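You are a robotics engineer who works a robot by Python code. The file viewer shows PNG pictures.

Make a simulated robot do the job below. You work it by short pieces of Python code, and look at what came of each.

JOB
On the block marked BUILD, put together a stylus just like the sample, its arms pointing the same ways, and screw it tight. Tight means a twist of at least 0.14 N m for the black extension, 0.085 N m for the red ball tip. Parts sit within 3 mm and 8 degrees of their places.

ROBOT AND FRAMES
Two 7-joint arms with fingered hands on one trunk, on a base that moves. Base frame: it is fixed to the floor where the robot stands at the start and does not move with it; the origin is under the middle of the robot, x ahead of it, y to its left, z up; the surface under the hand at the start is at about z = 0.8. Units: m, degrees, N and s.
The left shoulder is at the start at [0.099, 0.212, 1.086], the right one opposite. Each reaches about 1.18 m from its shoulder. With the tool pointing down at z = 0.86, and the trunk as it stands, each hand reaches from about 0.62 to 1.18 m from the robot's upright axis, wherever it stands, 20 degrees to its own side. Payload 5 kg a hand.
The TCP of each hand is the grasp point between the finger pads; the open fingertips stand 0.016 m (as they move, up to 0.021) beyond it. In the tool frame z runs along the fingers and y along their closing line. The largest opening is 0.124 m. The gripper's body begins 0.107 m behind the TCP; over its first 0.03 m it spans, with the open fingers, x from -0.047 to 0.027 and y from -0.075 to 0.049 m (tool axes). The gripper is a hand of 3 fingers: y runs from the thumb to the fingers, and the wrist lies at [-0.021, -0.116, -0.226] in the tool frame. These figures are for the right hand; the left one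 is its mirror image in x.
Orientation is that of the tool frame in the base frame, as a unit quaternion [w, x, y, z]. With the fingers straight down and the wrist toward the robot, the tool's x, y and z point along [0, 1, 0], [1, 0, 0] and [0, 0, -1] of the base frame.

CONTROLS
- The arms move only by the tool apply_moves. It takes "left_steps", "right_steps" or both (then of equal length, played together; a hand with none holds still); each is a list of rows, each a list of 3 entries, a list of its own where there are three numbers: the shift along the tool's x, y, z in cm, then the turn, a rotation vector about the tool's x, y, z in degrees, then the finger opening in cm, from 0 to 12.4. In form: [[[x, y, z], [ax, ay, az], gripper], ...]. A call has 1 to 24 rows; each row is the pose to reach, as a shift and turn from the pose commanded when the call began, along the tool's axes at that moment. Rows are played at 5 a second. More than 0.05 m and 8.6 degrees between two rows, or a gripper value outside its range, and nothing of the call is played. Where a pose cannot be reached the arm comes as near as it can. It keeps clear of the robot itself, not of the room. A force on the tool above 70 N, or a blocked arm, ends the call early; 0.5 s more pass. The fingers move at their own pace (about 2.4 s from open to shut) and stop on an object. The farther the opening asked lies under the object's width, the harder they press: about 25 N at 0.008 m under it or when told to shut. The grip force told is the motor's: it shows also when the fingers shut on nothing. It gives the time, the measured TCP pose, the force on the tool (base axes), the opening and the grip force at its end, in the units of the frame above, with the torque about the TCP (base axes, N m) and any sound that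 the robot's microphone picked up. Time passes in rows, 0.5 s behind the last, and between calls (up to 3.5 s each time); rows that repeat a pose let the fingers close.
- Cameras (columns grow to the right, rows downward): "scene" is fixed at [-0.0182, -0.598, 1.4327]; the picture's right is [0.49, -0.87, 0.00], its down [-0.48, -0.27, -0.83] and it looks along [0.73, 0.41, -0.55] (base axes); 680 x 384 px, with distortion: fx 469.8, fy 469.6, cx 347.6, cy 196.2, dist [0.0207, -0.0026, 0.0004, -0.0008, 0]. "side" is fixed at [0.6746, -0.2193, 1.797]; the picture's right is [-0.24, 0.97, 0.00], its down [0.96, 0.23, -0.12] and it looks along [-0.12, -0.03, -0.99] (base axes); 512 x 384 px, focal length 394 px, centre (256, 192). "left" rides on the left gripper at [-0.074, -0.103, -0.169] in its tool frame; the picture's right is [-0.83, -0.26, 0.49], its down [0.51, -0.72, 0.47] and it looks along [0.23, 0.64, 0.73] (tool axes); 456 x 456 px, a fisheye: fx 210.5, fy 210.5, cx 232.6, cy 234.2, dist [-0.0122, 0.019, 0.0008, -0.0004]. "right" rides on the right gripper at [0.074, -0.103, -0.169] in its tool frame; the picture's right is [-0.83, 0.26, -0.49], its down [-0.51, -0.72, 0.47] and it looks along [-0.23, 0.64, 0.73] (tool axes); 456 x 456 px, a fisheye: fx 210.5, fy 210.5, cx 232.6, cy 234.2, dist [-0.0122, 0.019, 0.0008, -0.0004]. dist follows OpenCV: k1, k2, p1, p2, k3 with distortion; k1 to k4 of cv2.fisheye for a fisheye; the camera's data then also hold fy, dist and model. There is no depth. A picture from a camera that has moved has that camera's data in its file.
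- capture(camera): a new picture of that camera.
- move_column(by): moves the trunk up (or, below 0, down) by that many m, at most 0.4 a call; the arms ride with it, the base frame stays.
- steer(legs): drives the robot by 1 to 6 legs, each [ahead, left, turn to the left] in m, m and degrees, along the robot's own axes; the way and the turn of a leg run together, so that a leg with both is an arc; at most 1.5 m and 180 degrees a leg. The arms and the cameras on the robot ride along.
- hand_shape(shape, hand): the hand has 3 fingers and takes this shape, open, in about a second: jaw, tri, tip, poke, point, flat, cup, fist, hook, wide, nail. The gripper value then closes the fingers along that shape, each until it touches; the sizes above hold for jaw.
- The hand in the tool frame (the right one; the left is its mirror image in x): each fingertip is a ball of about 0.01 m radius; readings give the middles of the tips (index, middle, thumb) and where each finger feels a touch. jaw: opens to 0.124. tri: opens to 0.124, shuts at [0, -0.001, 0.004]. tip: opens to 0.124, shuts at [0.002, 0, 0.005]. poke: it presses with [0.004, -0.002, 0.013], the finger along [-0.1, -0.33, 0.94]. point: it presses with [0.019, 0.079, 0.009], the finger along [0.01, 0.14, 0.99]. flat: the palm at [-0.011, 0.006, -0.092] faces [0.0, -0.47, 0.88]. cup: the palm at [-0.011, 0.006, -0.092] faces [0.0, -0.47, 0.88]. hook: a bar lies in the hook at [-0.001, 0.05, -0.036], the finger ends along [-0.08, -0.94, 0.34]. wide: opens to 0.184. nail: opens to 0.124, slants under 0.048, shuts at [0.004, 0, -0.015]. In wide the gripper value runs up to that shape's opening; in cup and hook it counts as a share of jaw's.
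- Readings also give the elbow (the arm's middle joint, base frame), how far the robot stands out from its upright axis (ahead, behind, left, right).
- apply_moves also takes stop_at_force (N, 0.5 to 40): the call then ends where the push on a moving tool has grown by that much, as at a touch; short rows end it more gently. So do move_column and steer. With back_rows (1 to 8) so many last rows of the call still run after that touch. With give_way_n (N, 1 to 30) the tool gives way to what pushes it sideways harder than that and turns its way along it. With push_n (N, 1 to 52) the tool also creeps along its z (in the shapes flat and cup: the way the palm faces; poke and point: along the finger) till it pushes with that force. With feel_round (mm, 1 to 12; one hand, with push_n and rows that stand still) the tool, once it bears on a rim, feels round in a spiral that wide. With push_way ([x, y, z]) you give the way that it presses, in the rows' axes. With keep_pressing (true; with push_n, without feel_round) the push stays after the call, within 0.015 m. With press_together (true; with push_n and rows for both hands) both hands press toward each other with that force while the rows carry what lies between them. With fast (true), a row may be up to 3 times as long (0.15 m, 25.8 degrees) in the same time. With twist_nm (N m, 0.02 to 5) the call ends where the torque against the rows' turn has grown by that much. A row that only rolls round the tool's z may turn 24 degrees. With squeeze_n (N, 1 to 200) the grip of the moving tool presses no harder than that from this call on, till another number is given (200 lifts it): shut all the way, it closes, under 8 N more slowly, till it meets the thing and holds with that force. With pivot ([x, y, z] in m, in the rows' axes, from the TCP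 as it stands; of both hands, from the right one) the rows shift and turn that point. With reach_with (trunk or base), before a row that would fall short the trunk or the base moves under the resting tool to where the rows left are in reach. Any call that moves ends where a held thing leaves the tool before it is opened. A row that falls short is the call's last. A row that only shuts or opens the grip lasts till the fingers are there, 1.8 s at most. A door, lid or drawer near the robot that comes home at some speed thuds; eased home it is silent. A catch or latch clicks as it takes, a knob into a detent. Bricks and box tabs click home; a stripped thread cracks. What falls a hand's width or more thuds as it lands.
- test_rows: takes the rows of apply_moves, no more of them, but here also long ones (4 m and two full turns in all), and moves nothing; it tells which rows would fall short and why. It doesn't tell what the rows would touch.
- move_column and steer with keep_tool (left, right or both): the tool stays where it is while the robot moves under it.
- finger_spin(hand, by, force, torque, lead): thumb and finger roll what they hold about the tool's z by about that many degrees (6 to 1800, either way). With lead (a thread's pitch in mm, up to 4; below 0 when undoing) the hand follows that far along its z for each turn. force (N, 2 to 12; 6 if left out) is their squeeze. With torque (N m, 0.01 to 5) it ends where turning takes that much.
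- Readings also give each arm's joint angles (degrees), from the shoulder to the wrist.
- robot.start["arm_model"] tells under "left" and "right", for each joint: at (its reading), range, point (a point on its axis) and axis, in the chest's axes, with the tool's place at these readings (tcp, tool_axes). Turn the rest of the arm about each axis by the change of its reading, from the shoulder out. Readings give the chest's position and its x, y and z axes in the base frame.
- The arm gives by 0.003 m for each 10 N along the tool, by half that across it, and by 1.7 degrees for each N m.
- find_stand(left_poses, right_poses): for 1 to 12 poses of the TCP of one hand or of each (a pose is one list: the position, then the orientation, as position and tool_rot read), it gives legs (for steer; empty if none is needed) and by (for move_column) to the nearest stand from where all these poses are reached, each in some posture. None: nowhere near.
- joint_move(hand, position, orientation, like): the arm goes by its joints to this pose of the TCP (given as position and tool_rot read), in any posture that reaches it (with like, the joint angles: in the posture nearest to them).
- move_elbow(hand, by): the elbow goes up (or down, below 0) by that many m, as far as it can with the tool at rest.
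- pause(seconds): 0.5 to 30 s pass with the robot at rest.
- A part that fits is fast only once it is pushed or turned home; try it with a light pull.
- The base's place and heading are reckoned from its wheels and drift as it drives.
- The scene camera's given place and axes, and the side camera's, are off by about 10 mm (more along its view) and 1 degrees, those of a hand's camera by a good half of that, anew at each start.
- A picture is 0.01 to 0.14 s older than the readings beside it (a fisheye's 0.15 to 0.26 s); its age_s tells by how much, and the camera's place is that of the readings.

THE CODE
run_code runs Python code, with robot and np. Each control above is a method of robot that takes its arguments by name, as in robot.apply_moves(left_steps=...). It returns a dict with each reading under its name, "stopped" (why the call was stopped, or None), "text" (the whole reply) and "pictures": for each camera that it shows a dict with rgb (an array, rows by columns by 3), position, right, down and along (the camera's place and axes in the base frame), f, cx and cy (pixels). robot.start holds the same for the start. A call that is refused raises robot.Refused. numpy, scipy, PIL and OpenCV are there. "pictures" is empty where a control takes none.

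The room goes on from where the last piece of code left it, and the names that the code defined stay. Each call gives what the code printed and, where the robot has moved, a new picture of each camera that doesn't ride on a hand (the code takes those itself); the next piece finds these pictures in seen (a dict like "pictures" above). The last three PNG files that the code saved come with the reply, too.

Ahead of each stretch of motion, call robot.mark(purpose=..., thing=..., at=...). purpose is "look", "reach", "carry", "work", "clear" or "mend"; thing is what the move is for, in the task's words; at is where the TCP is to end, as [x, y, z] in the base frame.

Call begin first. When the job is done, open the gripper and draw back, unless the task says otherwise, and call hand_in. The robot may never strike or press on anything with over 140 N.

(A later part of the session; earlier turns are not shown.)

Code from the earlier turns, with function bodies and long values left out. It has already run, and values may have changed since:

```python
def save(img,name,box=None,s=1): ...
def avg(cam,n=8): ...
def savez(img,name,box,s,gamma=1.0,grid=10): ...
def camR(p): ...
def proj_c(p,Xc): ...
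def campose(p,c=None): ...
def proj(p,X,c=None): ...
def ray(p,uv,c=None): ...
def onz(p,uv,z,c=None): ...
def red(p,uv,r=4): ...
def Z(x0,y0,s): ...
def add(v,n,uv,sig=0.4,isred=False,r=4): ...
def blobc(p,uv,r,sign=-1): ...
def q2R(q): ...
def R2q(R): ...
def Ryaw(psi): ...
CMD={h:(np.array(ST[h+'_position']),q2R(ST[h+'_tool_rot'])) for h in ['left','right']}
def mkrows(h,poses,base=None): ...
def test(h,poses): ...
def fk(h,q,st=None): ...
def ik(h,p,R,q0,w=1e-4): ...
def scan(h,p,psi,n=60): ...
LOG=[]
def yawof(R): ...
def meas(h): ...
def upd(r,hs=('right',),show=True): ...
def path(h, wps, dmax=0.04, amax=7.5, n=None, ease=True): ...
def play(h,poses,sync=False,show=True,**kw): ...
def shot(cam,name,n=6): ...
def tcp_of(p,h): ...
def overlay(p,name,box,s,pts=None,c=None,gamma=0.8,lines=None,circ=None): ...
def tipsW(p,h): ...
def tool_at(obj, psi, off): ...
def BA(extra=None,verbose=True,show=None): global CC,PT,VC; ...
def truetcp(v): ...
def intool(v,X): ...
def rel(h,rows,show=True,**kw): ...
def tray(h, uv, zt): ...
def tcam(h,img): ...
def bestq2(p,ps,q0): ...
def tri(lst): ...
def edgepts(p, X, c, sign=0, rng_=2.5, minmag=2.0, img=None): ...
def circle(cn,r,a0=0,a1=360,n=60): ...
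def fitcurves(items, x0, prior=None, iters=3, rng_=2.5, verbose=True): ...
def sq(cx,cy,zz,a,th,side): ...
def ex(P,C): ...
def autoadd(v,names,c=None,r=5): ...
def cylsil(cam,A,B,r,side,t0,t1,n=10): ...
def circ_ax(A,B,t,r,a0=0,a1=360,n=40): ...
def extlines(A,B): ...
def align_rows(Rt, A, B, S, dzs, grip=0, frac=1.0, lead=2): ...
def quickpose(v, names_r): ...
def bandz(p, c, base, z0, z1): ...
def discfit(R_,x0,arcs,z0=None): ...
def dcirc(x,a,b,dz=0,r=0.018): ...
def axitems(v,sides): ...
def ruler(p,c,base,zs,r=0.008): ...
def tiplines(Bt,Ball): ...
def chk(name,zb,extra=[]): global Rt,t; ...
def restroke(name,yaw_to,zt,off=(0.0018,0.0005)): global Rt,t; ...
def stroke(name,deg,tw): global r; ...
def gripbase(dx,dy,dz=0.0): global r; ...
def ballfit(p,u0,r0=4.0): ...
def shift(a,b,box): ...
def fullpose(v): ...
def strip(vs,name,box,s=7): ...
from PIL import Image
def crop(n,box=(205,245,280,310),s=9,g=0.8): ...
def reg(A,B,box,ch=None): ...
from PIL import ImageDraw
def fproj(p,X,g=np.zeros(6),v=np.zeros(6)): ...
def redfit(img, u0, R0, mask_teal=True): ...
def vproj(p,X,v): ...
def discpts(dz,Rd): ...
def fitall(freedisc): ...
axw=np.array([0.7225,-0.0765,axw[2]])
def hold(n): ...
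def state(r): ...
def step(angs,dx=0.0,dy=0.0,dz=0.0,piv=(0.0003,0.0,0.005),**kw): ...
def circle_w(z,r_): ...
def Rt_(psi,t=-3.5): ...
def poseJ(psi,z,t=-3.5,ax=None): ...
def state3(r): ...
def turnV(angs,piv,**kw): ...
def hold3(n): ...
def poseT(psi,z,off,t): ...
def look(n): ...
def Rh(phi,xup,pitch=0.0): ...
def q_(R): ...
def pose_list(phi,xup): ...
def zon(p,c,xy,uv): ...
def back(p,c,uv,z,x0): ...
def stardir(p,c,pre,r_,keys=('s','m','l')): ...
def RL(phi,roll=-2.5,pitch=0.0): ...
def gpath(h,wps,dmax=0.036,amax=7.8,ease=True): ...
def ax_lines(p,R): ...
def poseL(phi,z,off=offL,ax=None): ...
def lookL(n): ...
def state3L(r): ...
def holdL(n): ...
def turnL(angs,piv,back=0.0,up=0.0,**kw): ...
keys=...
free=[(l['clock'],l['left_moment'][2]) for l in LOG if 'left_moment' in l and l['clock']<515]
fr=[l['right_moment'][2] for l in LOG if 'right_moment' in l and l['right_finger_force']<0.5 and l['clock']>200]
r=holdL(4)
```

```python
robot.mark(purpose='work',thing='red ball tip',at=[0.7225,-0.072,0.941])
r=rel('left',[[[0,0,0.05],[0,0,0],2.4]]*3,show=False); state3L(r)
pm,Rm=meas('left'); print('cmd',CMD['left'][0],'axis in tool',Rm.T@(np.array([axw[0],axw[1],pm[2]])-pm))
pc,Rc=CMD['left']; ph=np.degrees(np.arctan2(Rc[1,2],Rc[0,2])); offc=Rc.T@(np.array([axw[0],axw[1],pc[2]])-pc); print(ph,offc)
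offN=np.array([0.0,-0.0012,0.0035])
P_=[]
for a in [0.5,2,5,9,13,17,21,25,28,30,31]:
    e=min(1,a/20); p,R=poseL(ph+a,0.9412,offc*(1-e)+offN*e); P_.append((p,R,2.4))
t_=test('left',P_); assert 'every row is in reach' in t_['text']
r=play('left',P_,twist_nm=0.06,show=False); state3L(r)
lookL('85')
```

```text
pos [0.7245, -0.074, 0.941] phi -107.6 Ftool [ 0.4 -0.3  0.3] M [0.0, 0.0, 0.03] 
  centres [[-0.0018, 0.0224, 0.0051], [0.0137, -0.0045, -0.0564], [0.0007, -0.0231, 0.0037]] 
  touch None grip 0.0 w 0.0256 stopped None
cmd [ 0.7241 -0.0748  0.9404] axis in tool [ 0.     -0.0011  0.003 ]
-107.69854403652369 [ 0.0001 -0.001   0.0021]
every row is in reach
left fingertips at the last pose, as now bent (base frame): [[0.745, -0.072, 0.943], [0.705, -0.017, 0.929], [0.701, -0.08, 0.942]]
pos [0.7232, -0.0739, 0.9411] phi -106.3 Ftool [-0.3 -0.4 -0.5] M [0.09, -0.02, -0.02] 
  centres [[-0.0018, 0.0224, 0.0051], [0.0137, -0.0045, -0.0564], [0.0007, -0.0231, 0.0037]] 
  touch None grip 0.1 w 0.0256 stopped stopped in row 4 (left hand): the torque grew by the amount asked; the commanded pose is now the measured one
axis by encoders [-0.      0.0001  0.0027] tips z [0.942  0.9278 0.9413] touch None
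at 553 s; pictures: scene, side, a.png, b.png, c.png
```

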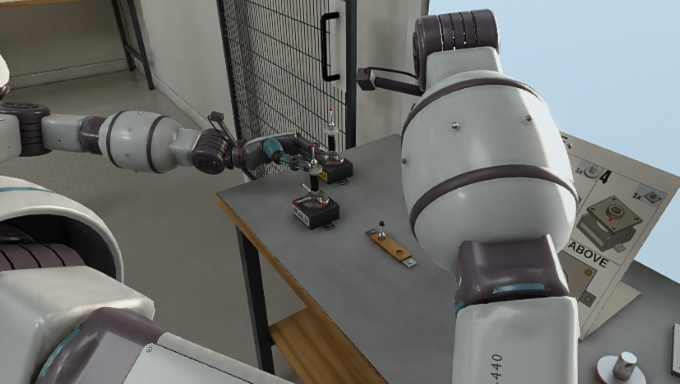

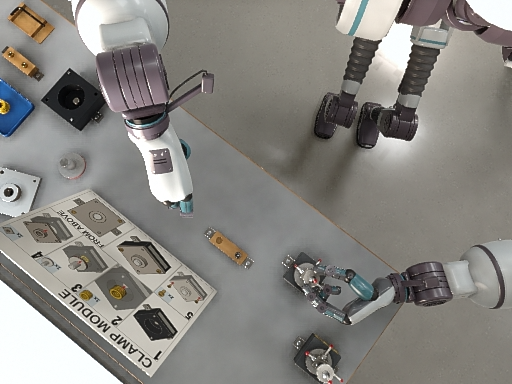

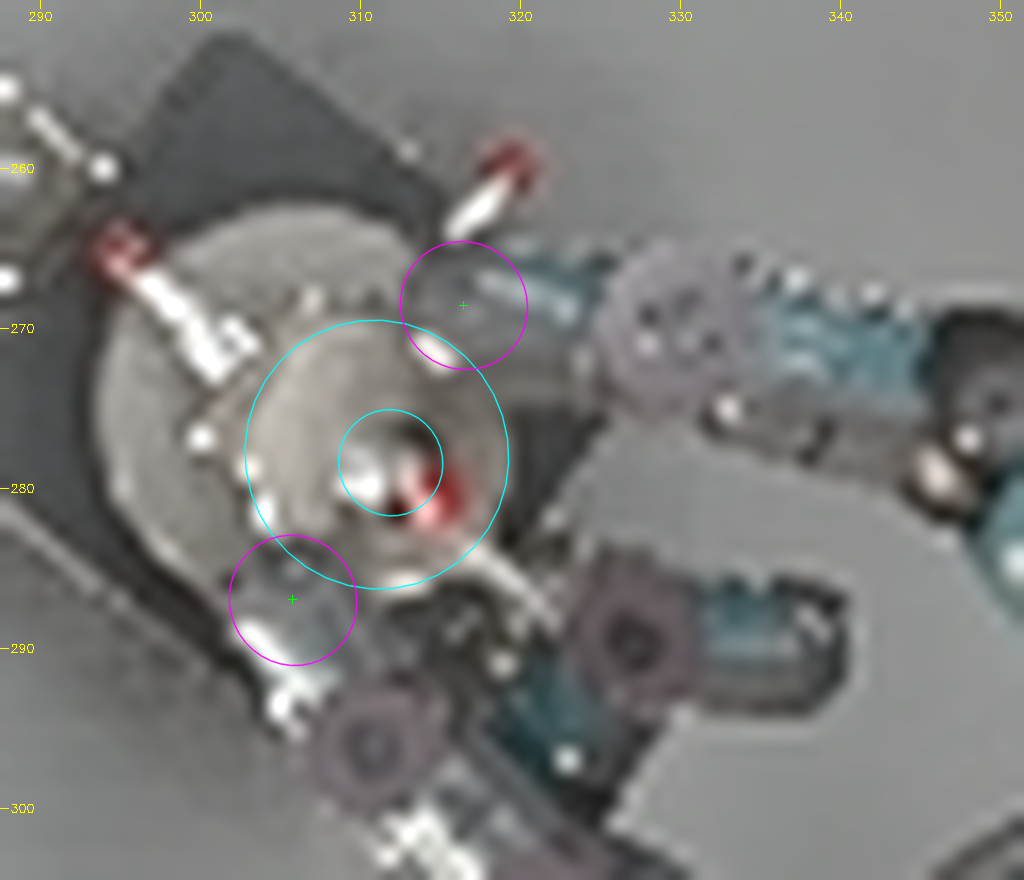

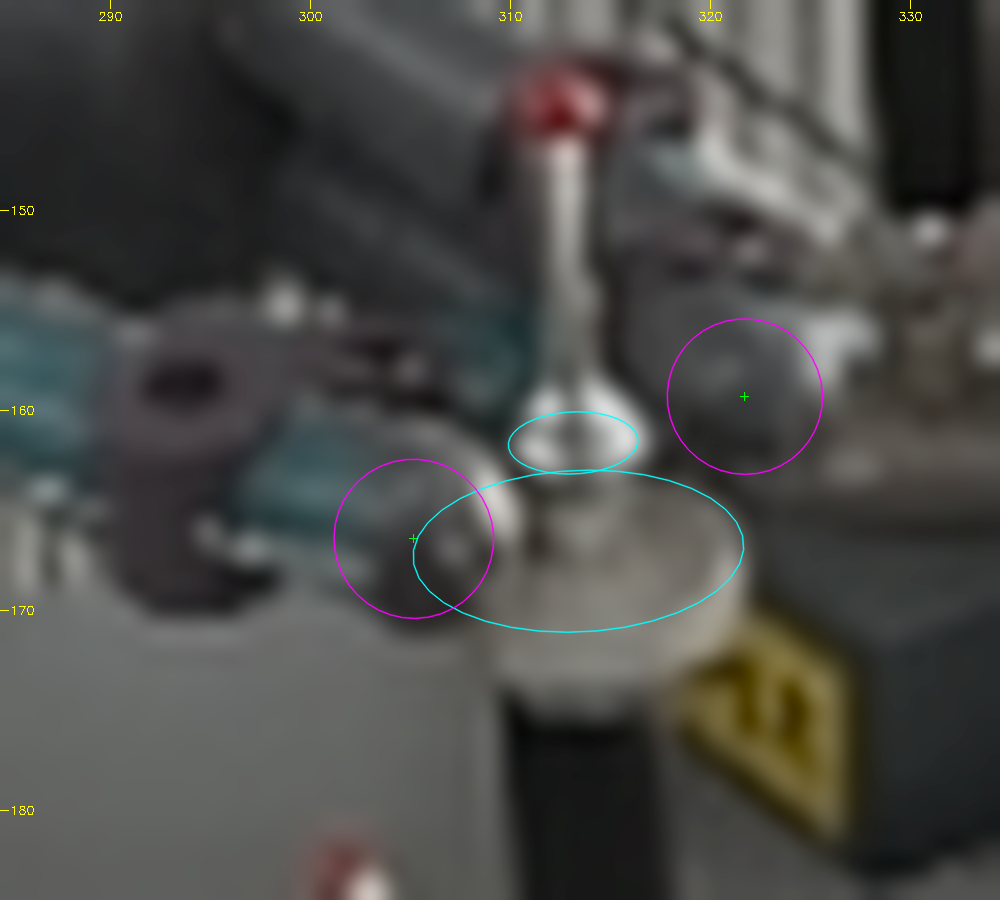

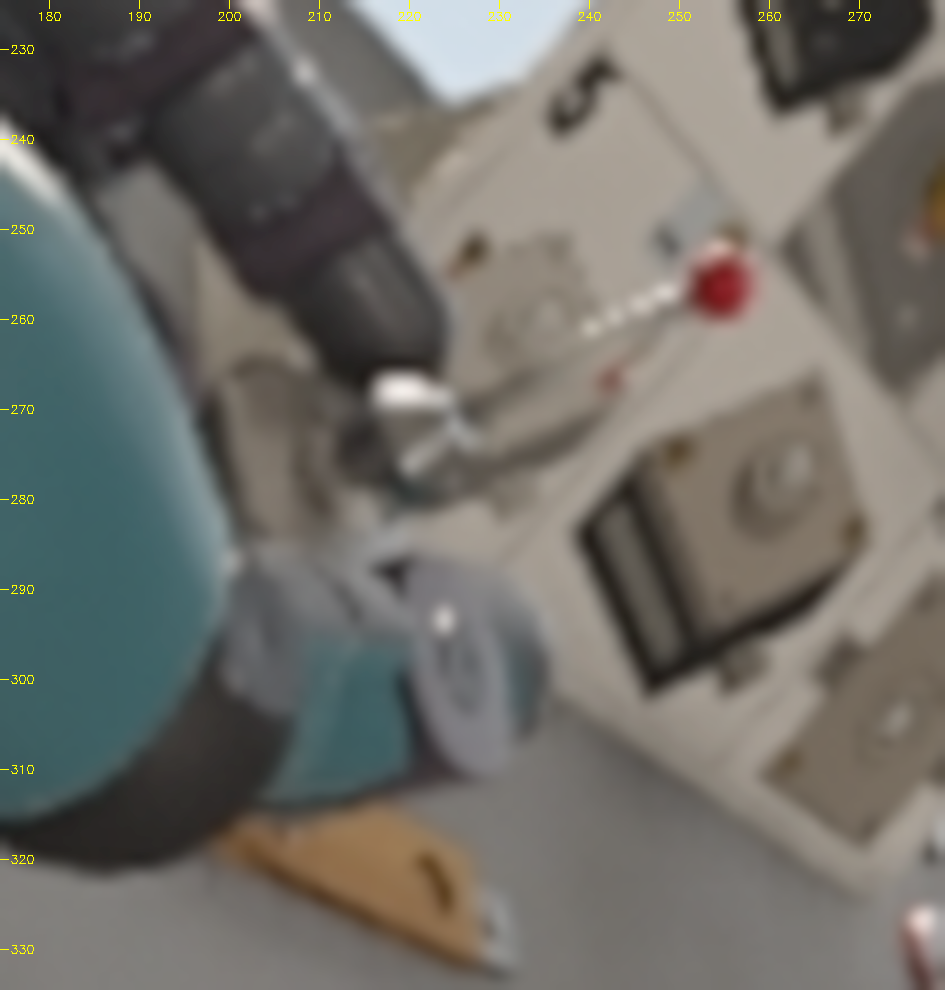

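```python
pc,Rc=CMD['left']; ph=np.degrees(np.arctan2(Rc[1,2],Rc[0,2])); offc=Rc.T@(np.array([axw[0],axw[1],pc[2]])-pc)
A=-64-ph; P_=[]; N=9
for i in range(1,N+1):
    s=i/N; e=s*s*(3-2*s); p,R=poseL(ph+A*e,0.9413,offc*(1-e)+offN*e); P_.append((p,R,2.4))
P_.append(P_[-1])
t_=test('left',P_); assert 'every row is in reach' in t_['text']
r=play('left',P_,show=False); state3L(r)
lookL('86')
```

```text
every row is in reach
left fingertips at the last pose, as now bent (base frame): [[0.745, -0.068, 0.943], [0.693, -0.024, 0.929], [0.703, -0.086, 0.943]]
pos [0.7226, -0.072, 0.9433] phi -64.1 Ftool [ 0.2  0.1 -0.7] M [0.0, -0.02, 0.02] 
  centres [[-0.0018, 0.0224, 0.0051], [0.0137, -0.0045, -0.0564], [0.0007, -0.0231, 0.0037]] 
  touch None grip 0.1 w 0.0256 stopped None
axis by encoders [ 0.0001 -0.0021  0.004 ] tips z [0.944  0.9301 0.9437] touch None
at 555 s; pictures: scene, side, a.png, b.png, c.png
```

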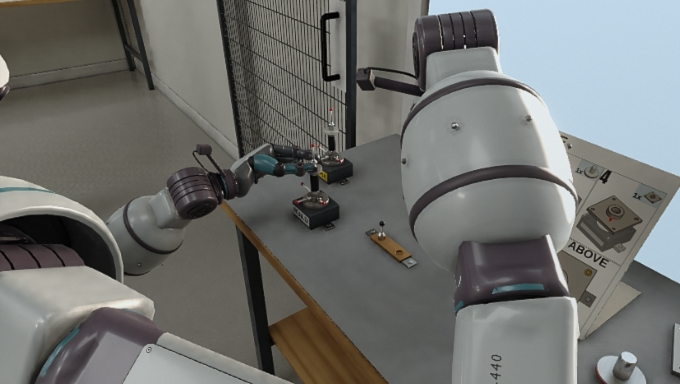

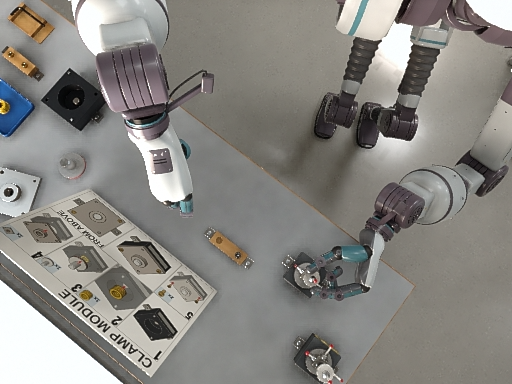

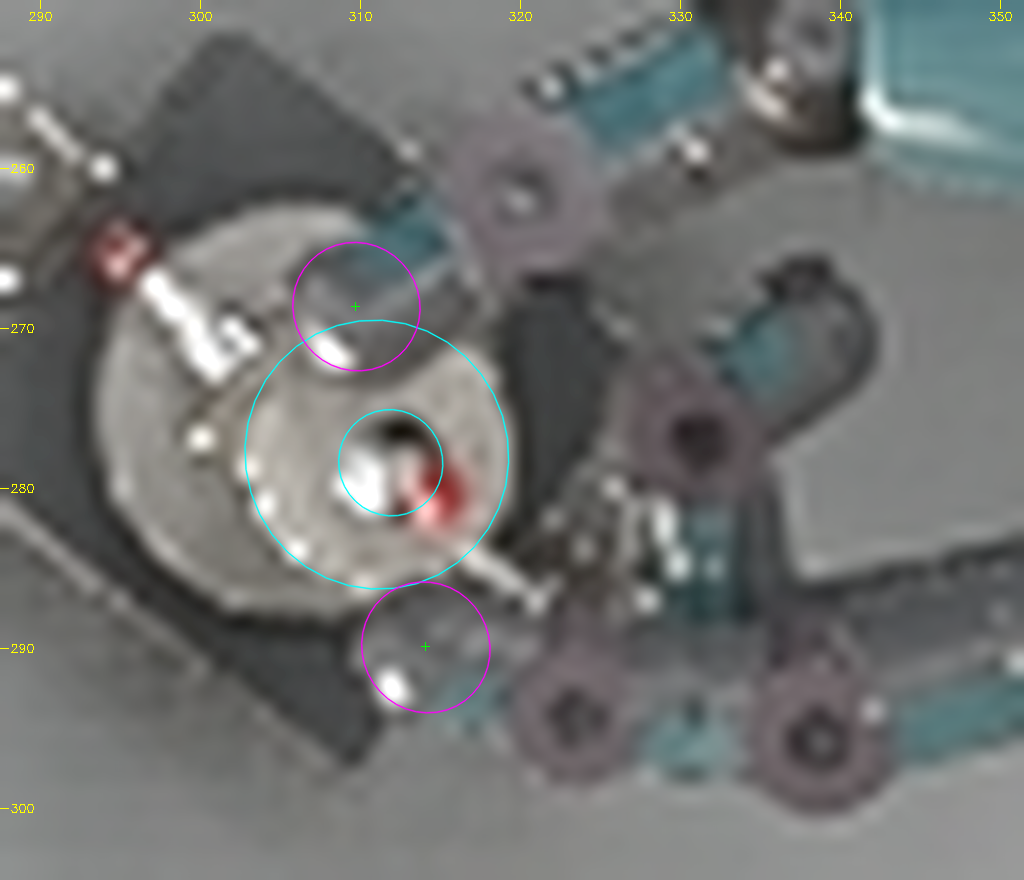

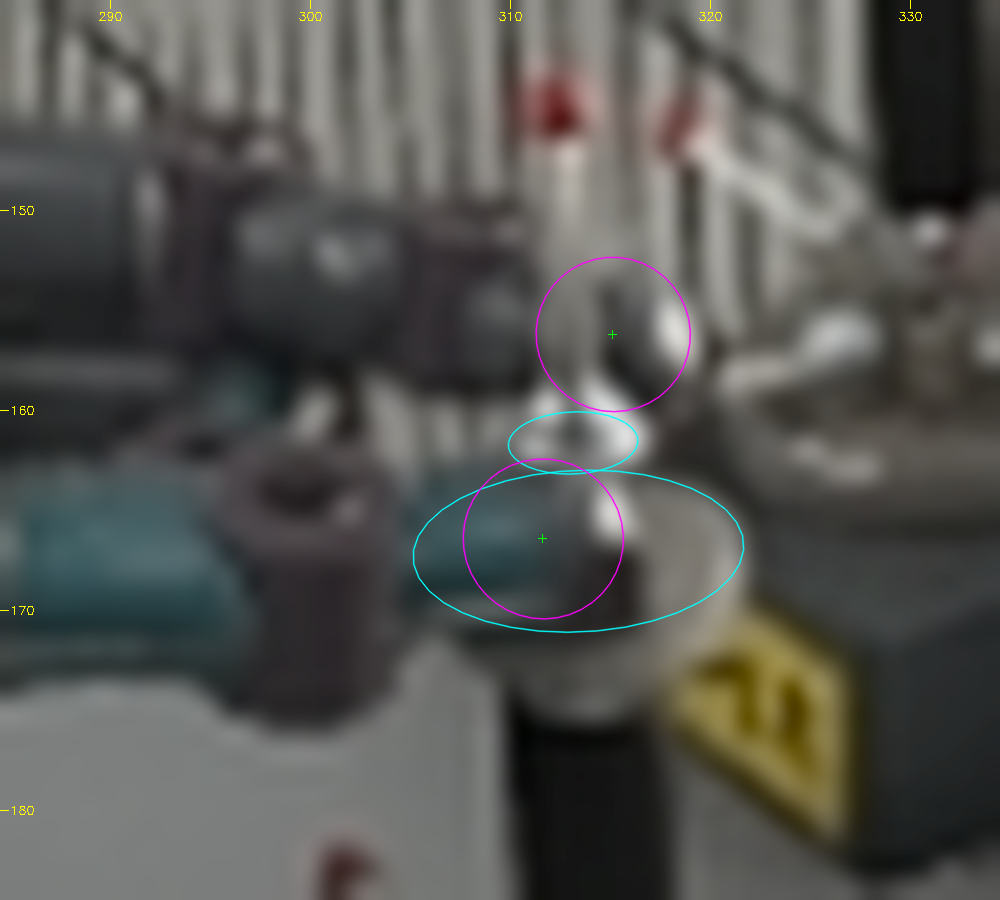

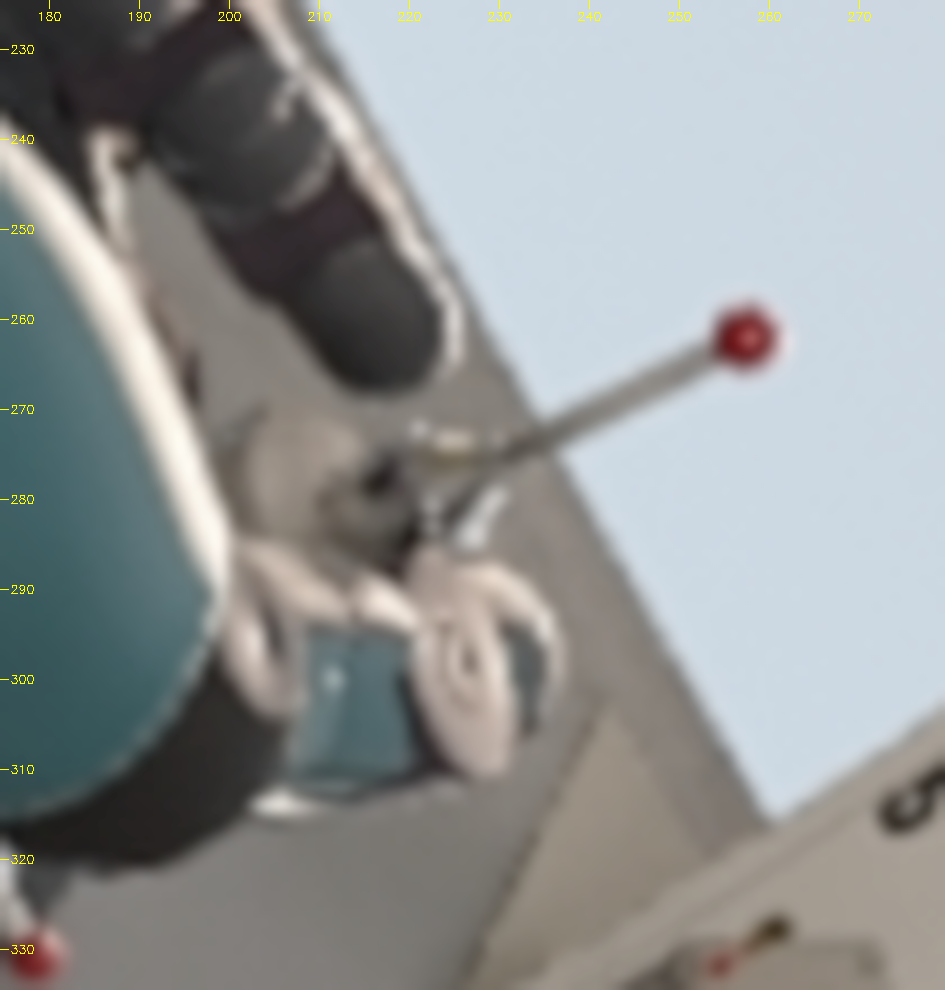

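```python
L86b=shot('left','L86b',30)
tl=[]
for n,box in (('L80',(222,283,256,317)),('L81',(203,262,237,296)),('L82',(205,260,239,294)),('L85',(205,256,239,290)),('L86b',(205,262,239,296)),('L80',(216,356,250,390)),('R32',(215,255,249,289)),('t71b',(210,268,244,302)),('t66',(214,266,248,300)),('t78',(220,268,254,302))):
    im=crop(n,box,11,0.75); ImageDraw.Draw(im).text((3,3),n,fill=(255,255,0)); tl.append(im)
W,H_=tl[0].size; oo=Image.new('RGB',(5*W,2*H_))
for i,im in enumerate(tl): oo.paste(im,((i%5)*W,(i//5)*H_))
oo.save('a.png')
```

```text
at 555 s; pictures: a.png
```

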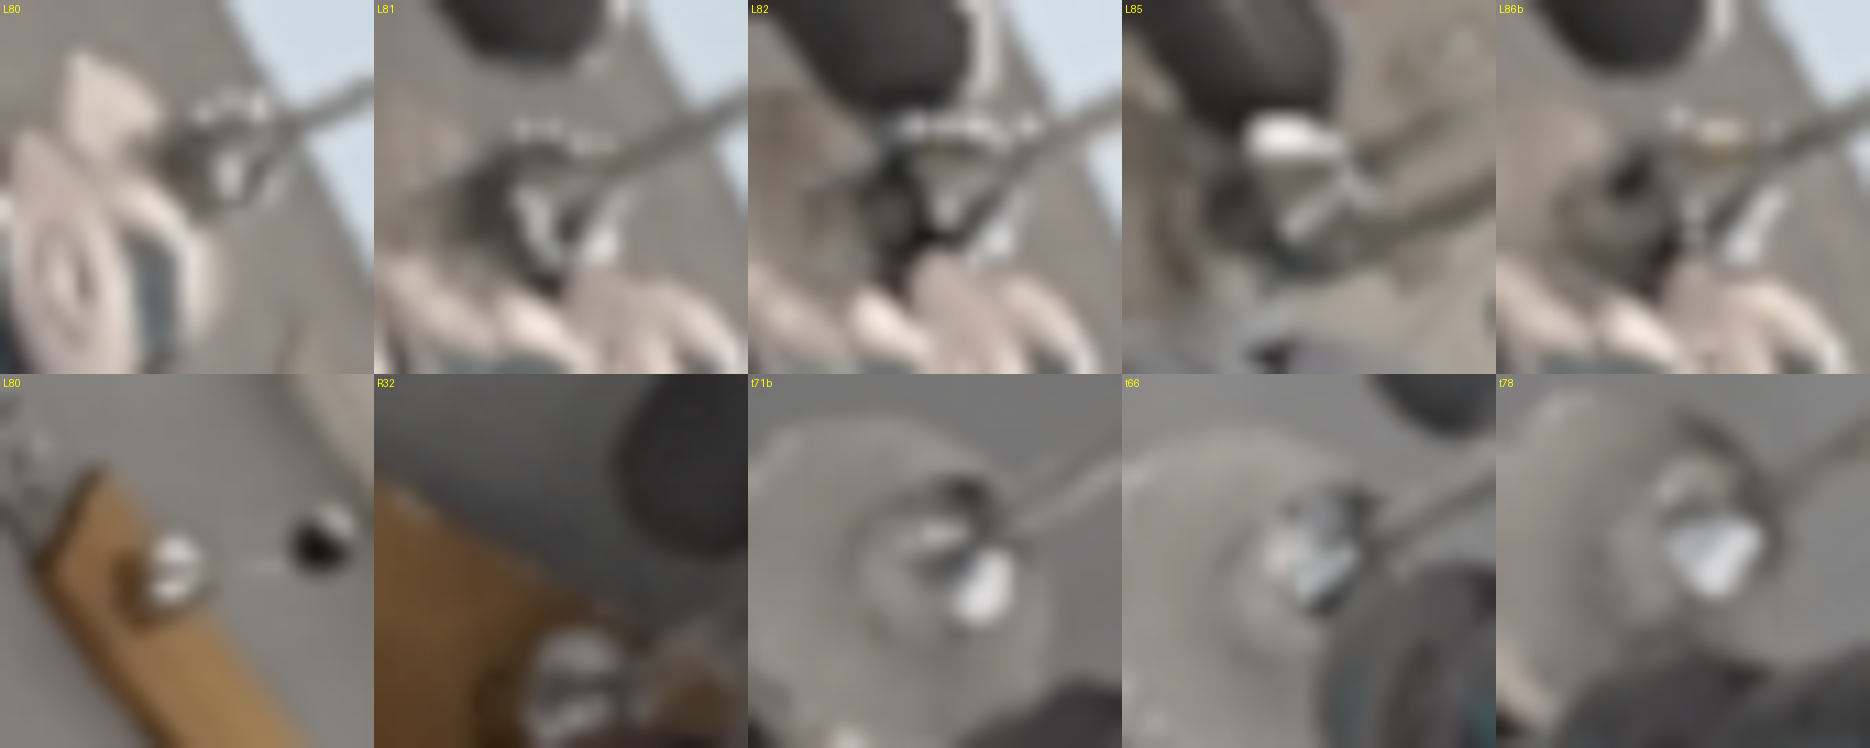

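```python
d=[0.10,-0.05,0.02]
rows=[[d,[0,0,0],2.4]]*2+[[d,[0,0,0],0]]*4
r=rel('left',rows,squeeze_n=9,show=False); state3L(r)
r=holdL(2)
```

```text
pos [0.7212, -0.0737, 0.9413] phi -64.1 Ftool [-0.3 -0.3  0.3] M [-0.02, 0.01, -0.04] 
  centres [[-0.0029, 0.0129, 0.0054], [0.0133, -0.004, -0.0659], [-0.0001, -0.017, 0.0034]] 
  touch [[-0.0041, 0.0064, 0.0025], None, [0.0017, -0.0088, 0.0026]] grip 4.6 w 0.0109 stopped None
pos [0.7212, -0.0736, 0.9412] phi -64.1 Ftool [-0.5 -1.1  0.6] M [-0.02, 0.0, -0.02] 
  centres [[-0.0029, 0.0129, 0.0054], [0.0134, -0.0041, -0.0669], [-0.0001, -0.017, 0.0034]] 
  touch [[-0.0017, 0.0061, 0.004], None, [0.002, -0.0087, 0.0021]] grip 4.1 w 0.0109 stopped None
Mz [0.0, -0.02] mean M [-0.02  0.   -0.01]
touch mean [[-0.0024, 0.0062, 0.0032], [0.0011, -0.0087, 0.0025]] twist about touch middle -0.008
at 558 s; pictures: scene, side
```

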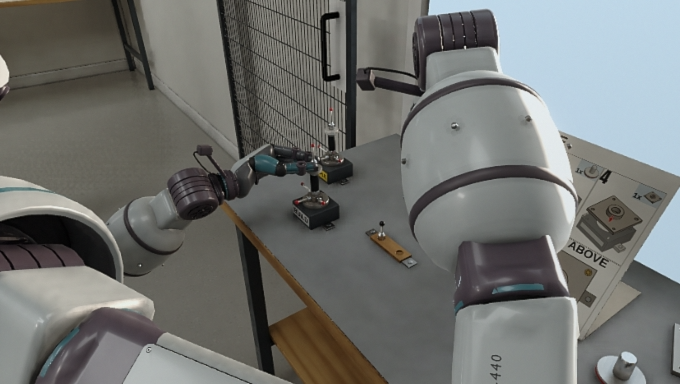

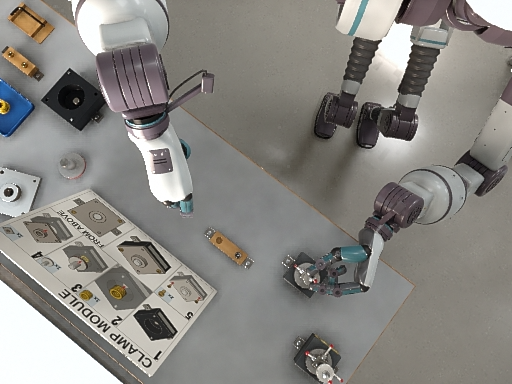

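```python
r=rel('left',[[[0,0,-0.08],[0,0,0],0],[[0,0,-0.17],[0,0,0],0],[[0,0,-0.2],[0,0,0],0],[[0,0,-0.2],[0,0,0],0]],show=False); state3L(r)
r=turnL([0.0,0.0,0.3,1.0,2.0,3.0,3.9,4.6,5.0],(0,-0.0012,0.0035),squeeze_n=22)
r=holdL(4)
```

```text
pos [0.7219, -0.074, 0.9401] phi -64.1 Ftool [-0.3 -0.3  2.7] M [-0.01, -0.02, 0.04] 
  centres [[-0.0029, 0.0129, 0.0054], [0.0127, -0.0026, -0.07], [-0.0008, -0.0164, 0.0032]] 
  touch [[-0.0019, 0.0064, 0.0052], None, [-0.0001, -0.009, 0.004]] grip 8.8 w 0.0094 stopped None
pos [0.7202, -0.0675, 0.9482] phi -69.0 Ftool [-12.4   1.   -9.7] M [-0.08, -0.04, -0.02] 
  centres [[-0.0043, 0.0048, 0.0028], [0.0128, -0.0051, -0.0627], [-0.0061, -0.0084, 0.0014]] 
  touch [[0.0006, 0.0019, 0.0086], None, [-0.0014, -0.0039, 0.0082]] grip 0.1 w 0.0055 stopped None
[]
pos [0.7202, -0.0672, 0.9465] phi -69.0 Ftool [-9.5 -1.1 -7.2] M [-0.04, -0.05, -0.04] 
  centres [[-0.004, 0.0094, 0.0044], [0.0129, -0.0043, -0.0619], [-0.0049, -0.0124, 0.0026]] 
  touch [[0.0009, 0.0047, 0.0068], None, [-0.0006, -0.0071, 0.007]] grip 5.1 w 0.0051 stopped None
Mz [-0.01, -0.08, -0.05, -0.04] mean M [-0.062 -0.02  -0.045]
touch mean [[0.0008, 0.0047, 0.0066], [-0.0004, -0.0066, 0.007]] twist about touch middle -0.035
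at 564 s; pictures: scene, side
```

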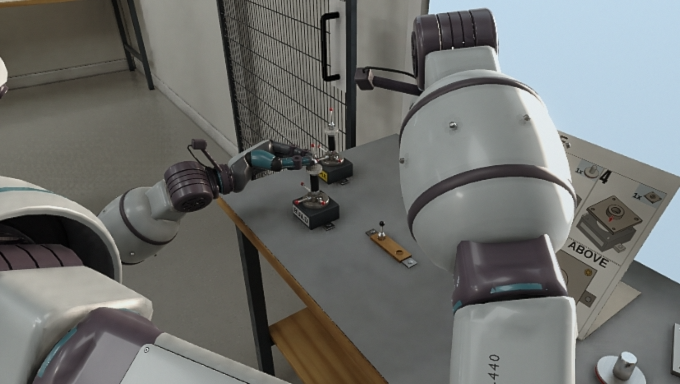

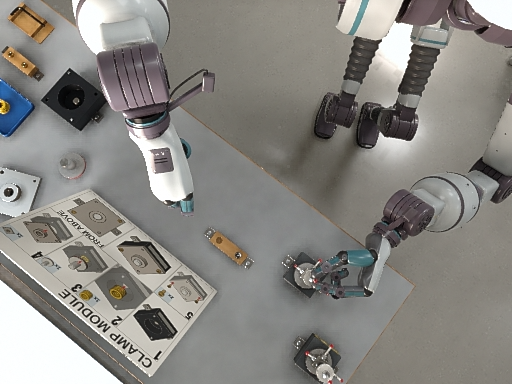

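```python
robot.mark(purpose='mend',thing='red ball tip',at=[0.724,-0.078,0.941])
pc,Rc=CMD['left']; pm,Rm=meas('left'); ph=np.degrees(np.arctan2(Rc[1,2],Rc[0,2]))
give=0.3*pc+0.7*pm
offV=np.array([0.0,-0.0008,-0.002])
pe,Re=poseL(-60,0.9413,offV)
P_=[(give,Rc,2.4),(give,Rc,2.4)]+[(give*(1-e)+pe*e,RL(ph+(-60-ph)*e),2.4) for e in (0.2,0.55,0.85,1.0,1.0)]
t_=test('left',P_+[(pe,RL(-103),2.4)]); assert 'every row is in reach' in t_['text']
r=play('left',P_,show=False); state3L(r)
lookL('87')
```

```text
every row is in reach
left fingertips at the last pose, as now bent (base frame): [[0.733, -0.085, 0.945], [0.734, -0.017, 0.929], [0.713, -0.079, 0.947]]
pos [0.7245, -0.0796, 0.9413] phi -59.8 Ftool [0.3 0.5 1.2] M [0.0, 0.0, -0.04] 
  centres [[-0.0026, 0.0217, 0.0048], [0.013, -0.0049, -0.0568], [0.0002, -0.0235, 0.0034]] 
  touch None grip 0.1 w 0.0269 stopped None
axis by encoders [ 0.     -0.0002 -0.0037] tips z [0.9429 0.9288 0.9422] touch None
at 566 s; pictures: scene, side, a.png, b.png, c.png
```

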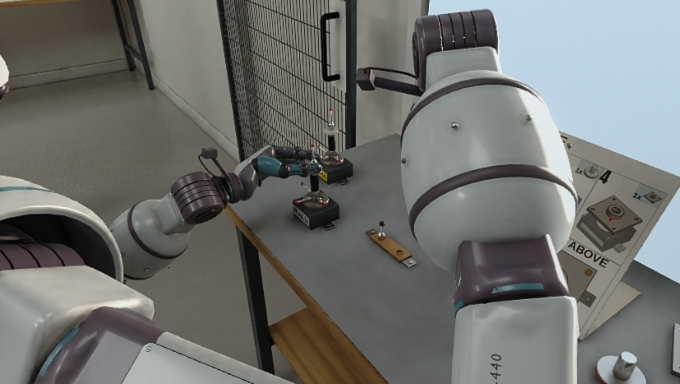

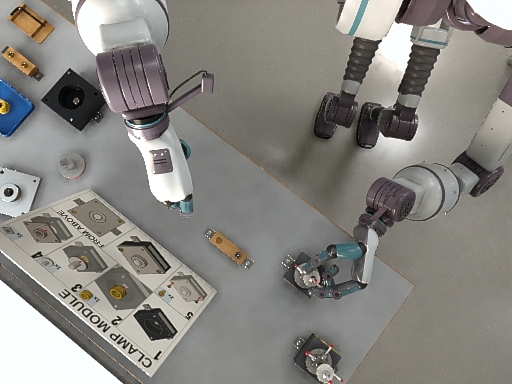

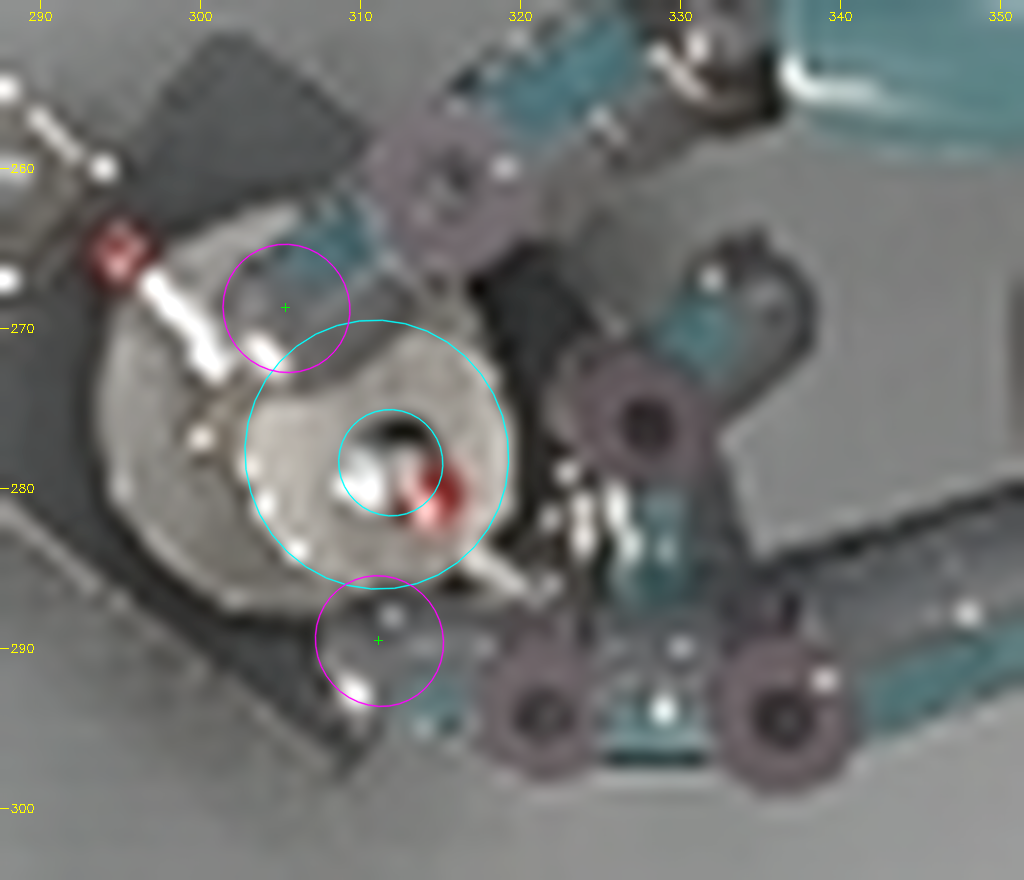

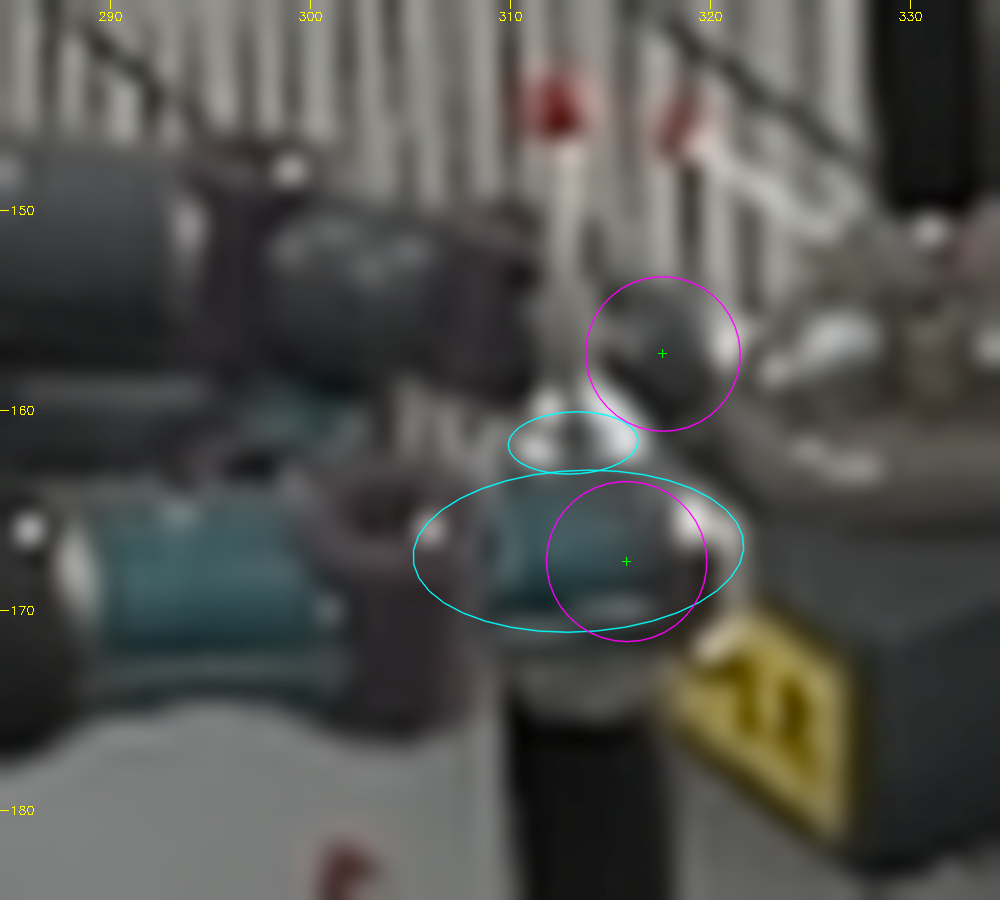

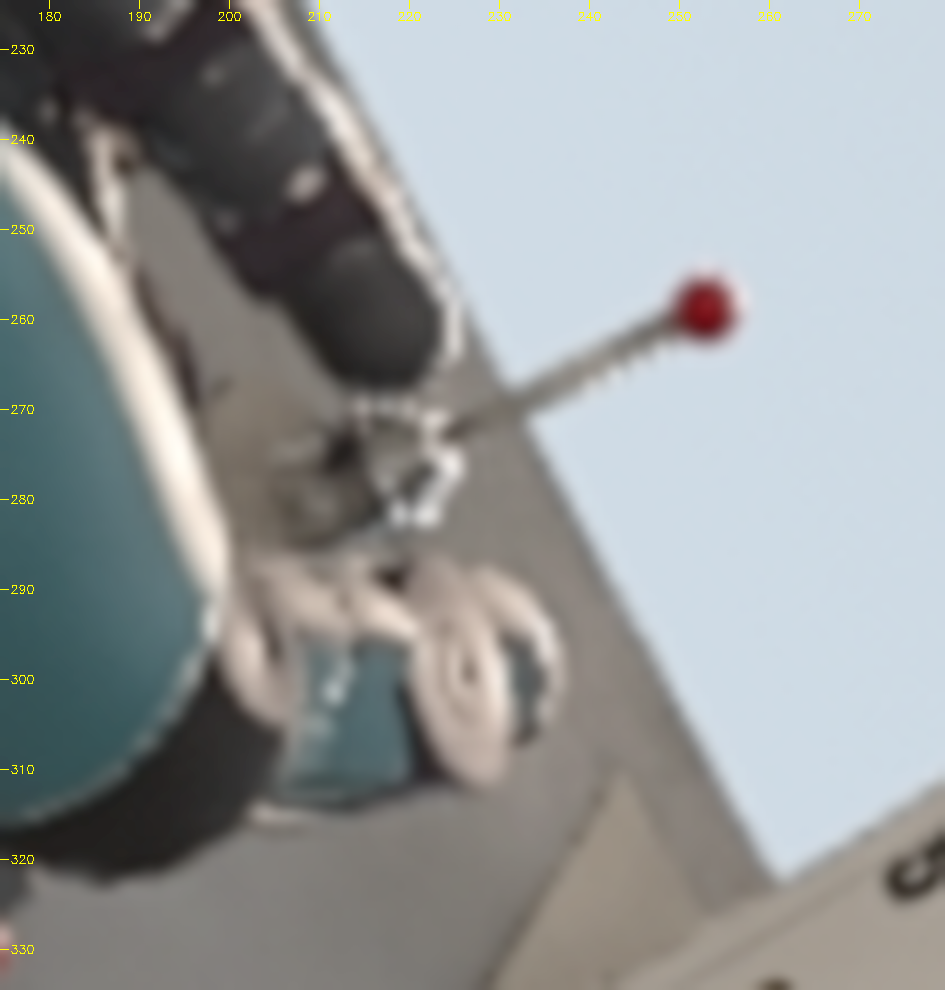

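```python
import inspect
robot.mark(purpose="work",thing="red ball tip",at=[0.7242,-0.0778,0.9413])
r=rel('left',[[[0,0,0],[0,0,0],0]]*3,show=False,squeeze_n=22)
state3L(r)
r=holdL(2)
lookL('v1')
```

```text
pos [0.7259, -0.0841, 0.9464] phi -60.2 Ftool [-2.2 -0.6  3.8] M [0.08, -0.03, -0.05] 
  centres [[-0.0052, 0.0048, 0.0029], [0.0111, -0.0056, -0.0684], [0.0017, -0.011, 0.0019]] 
  touch [[-0.0021, 0.0047, -0.0037], None, [0.001, -0.0045, -0.0037]] grip 22.3 w 0.0059 stopped None
pos [0.7258, -0.0842, 0.9465] phi -60.3 Ftool [-13.2  -1.3  14. ] M [0.07, -0.02, -0.04] 
  centres [[-0.0052, 0.0048, 0.0029], [0.0124, -0.0031, -0.0711], [0.0022, -0.01, 0.0018]] 
  touch [[-0.0015, 0.0054, -0.0046], None, [0.0025, -0.0049, -0.0039]] grip 22.3 w 0.006 stopped None
Mz [-0.02, -0.04] mean M [ 0.065 -0.01  -0.03 ]
touch mean [[-0.0015, 0.0053, -0.0042], [0.0019, -0.0054, -0.0038]] twist about touch middle -0.032
axis by encoders [-0.      0.001  -0.0083] tips z [0.9515 0.9342 0.9447] touch [[-0.0015, 0.0054, -0.0046], None, [0.0025, -0.0049, -0.0039]]
at 569 s; pictures: scene, side, a.png, b.png, c.png
```

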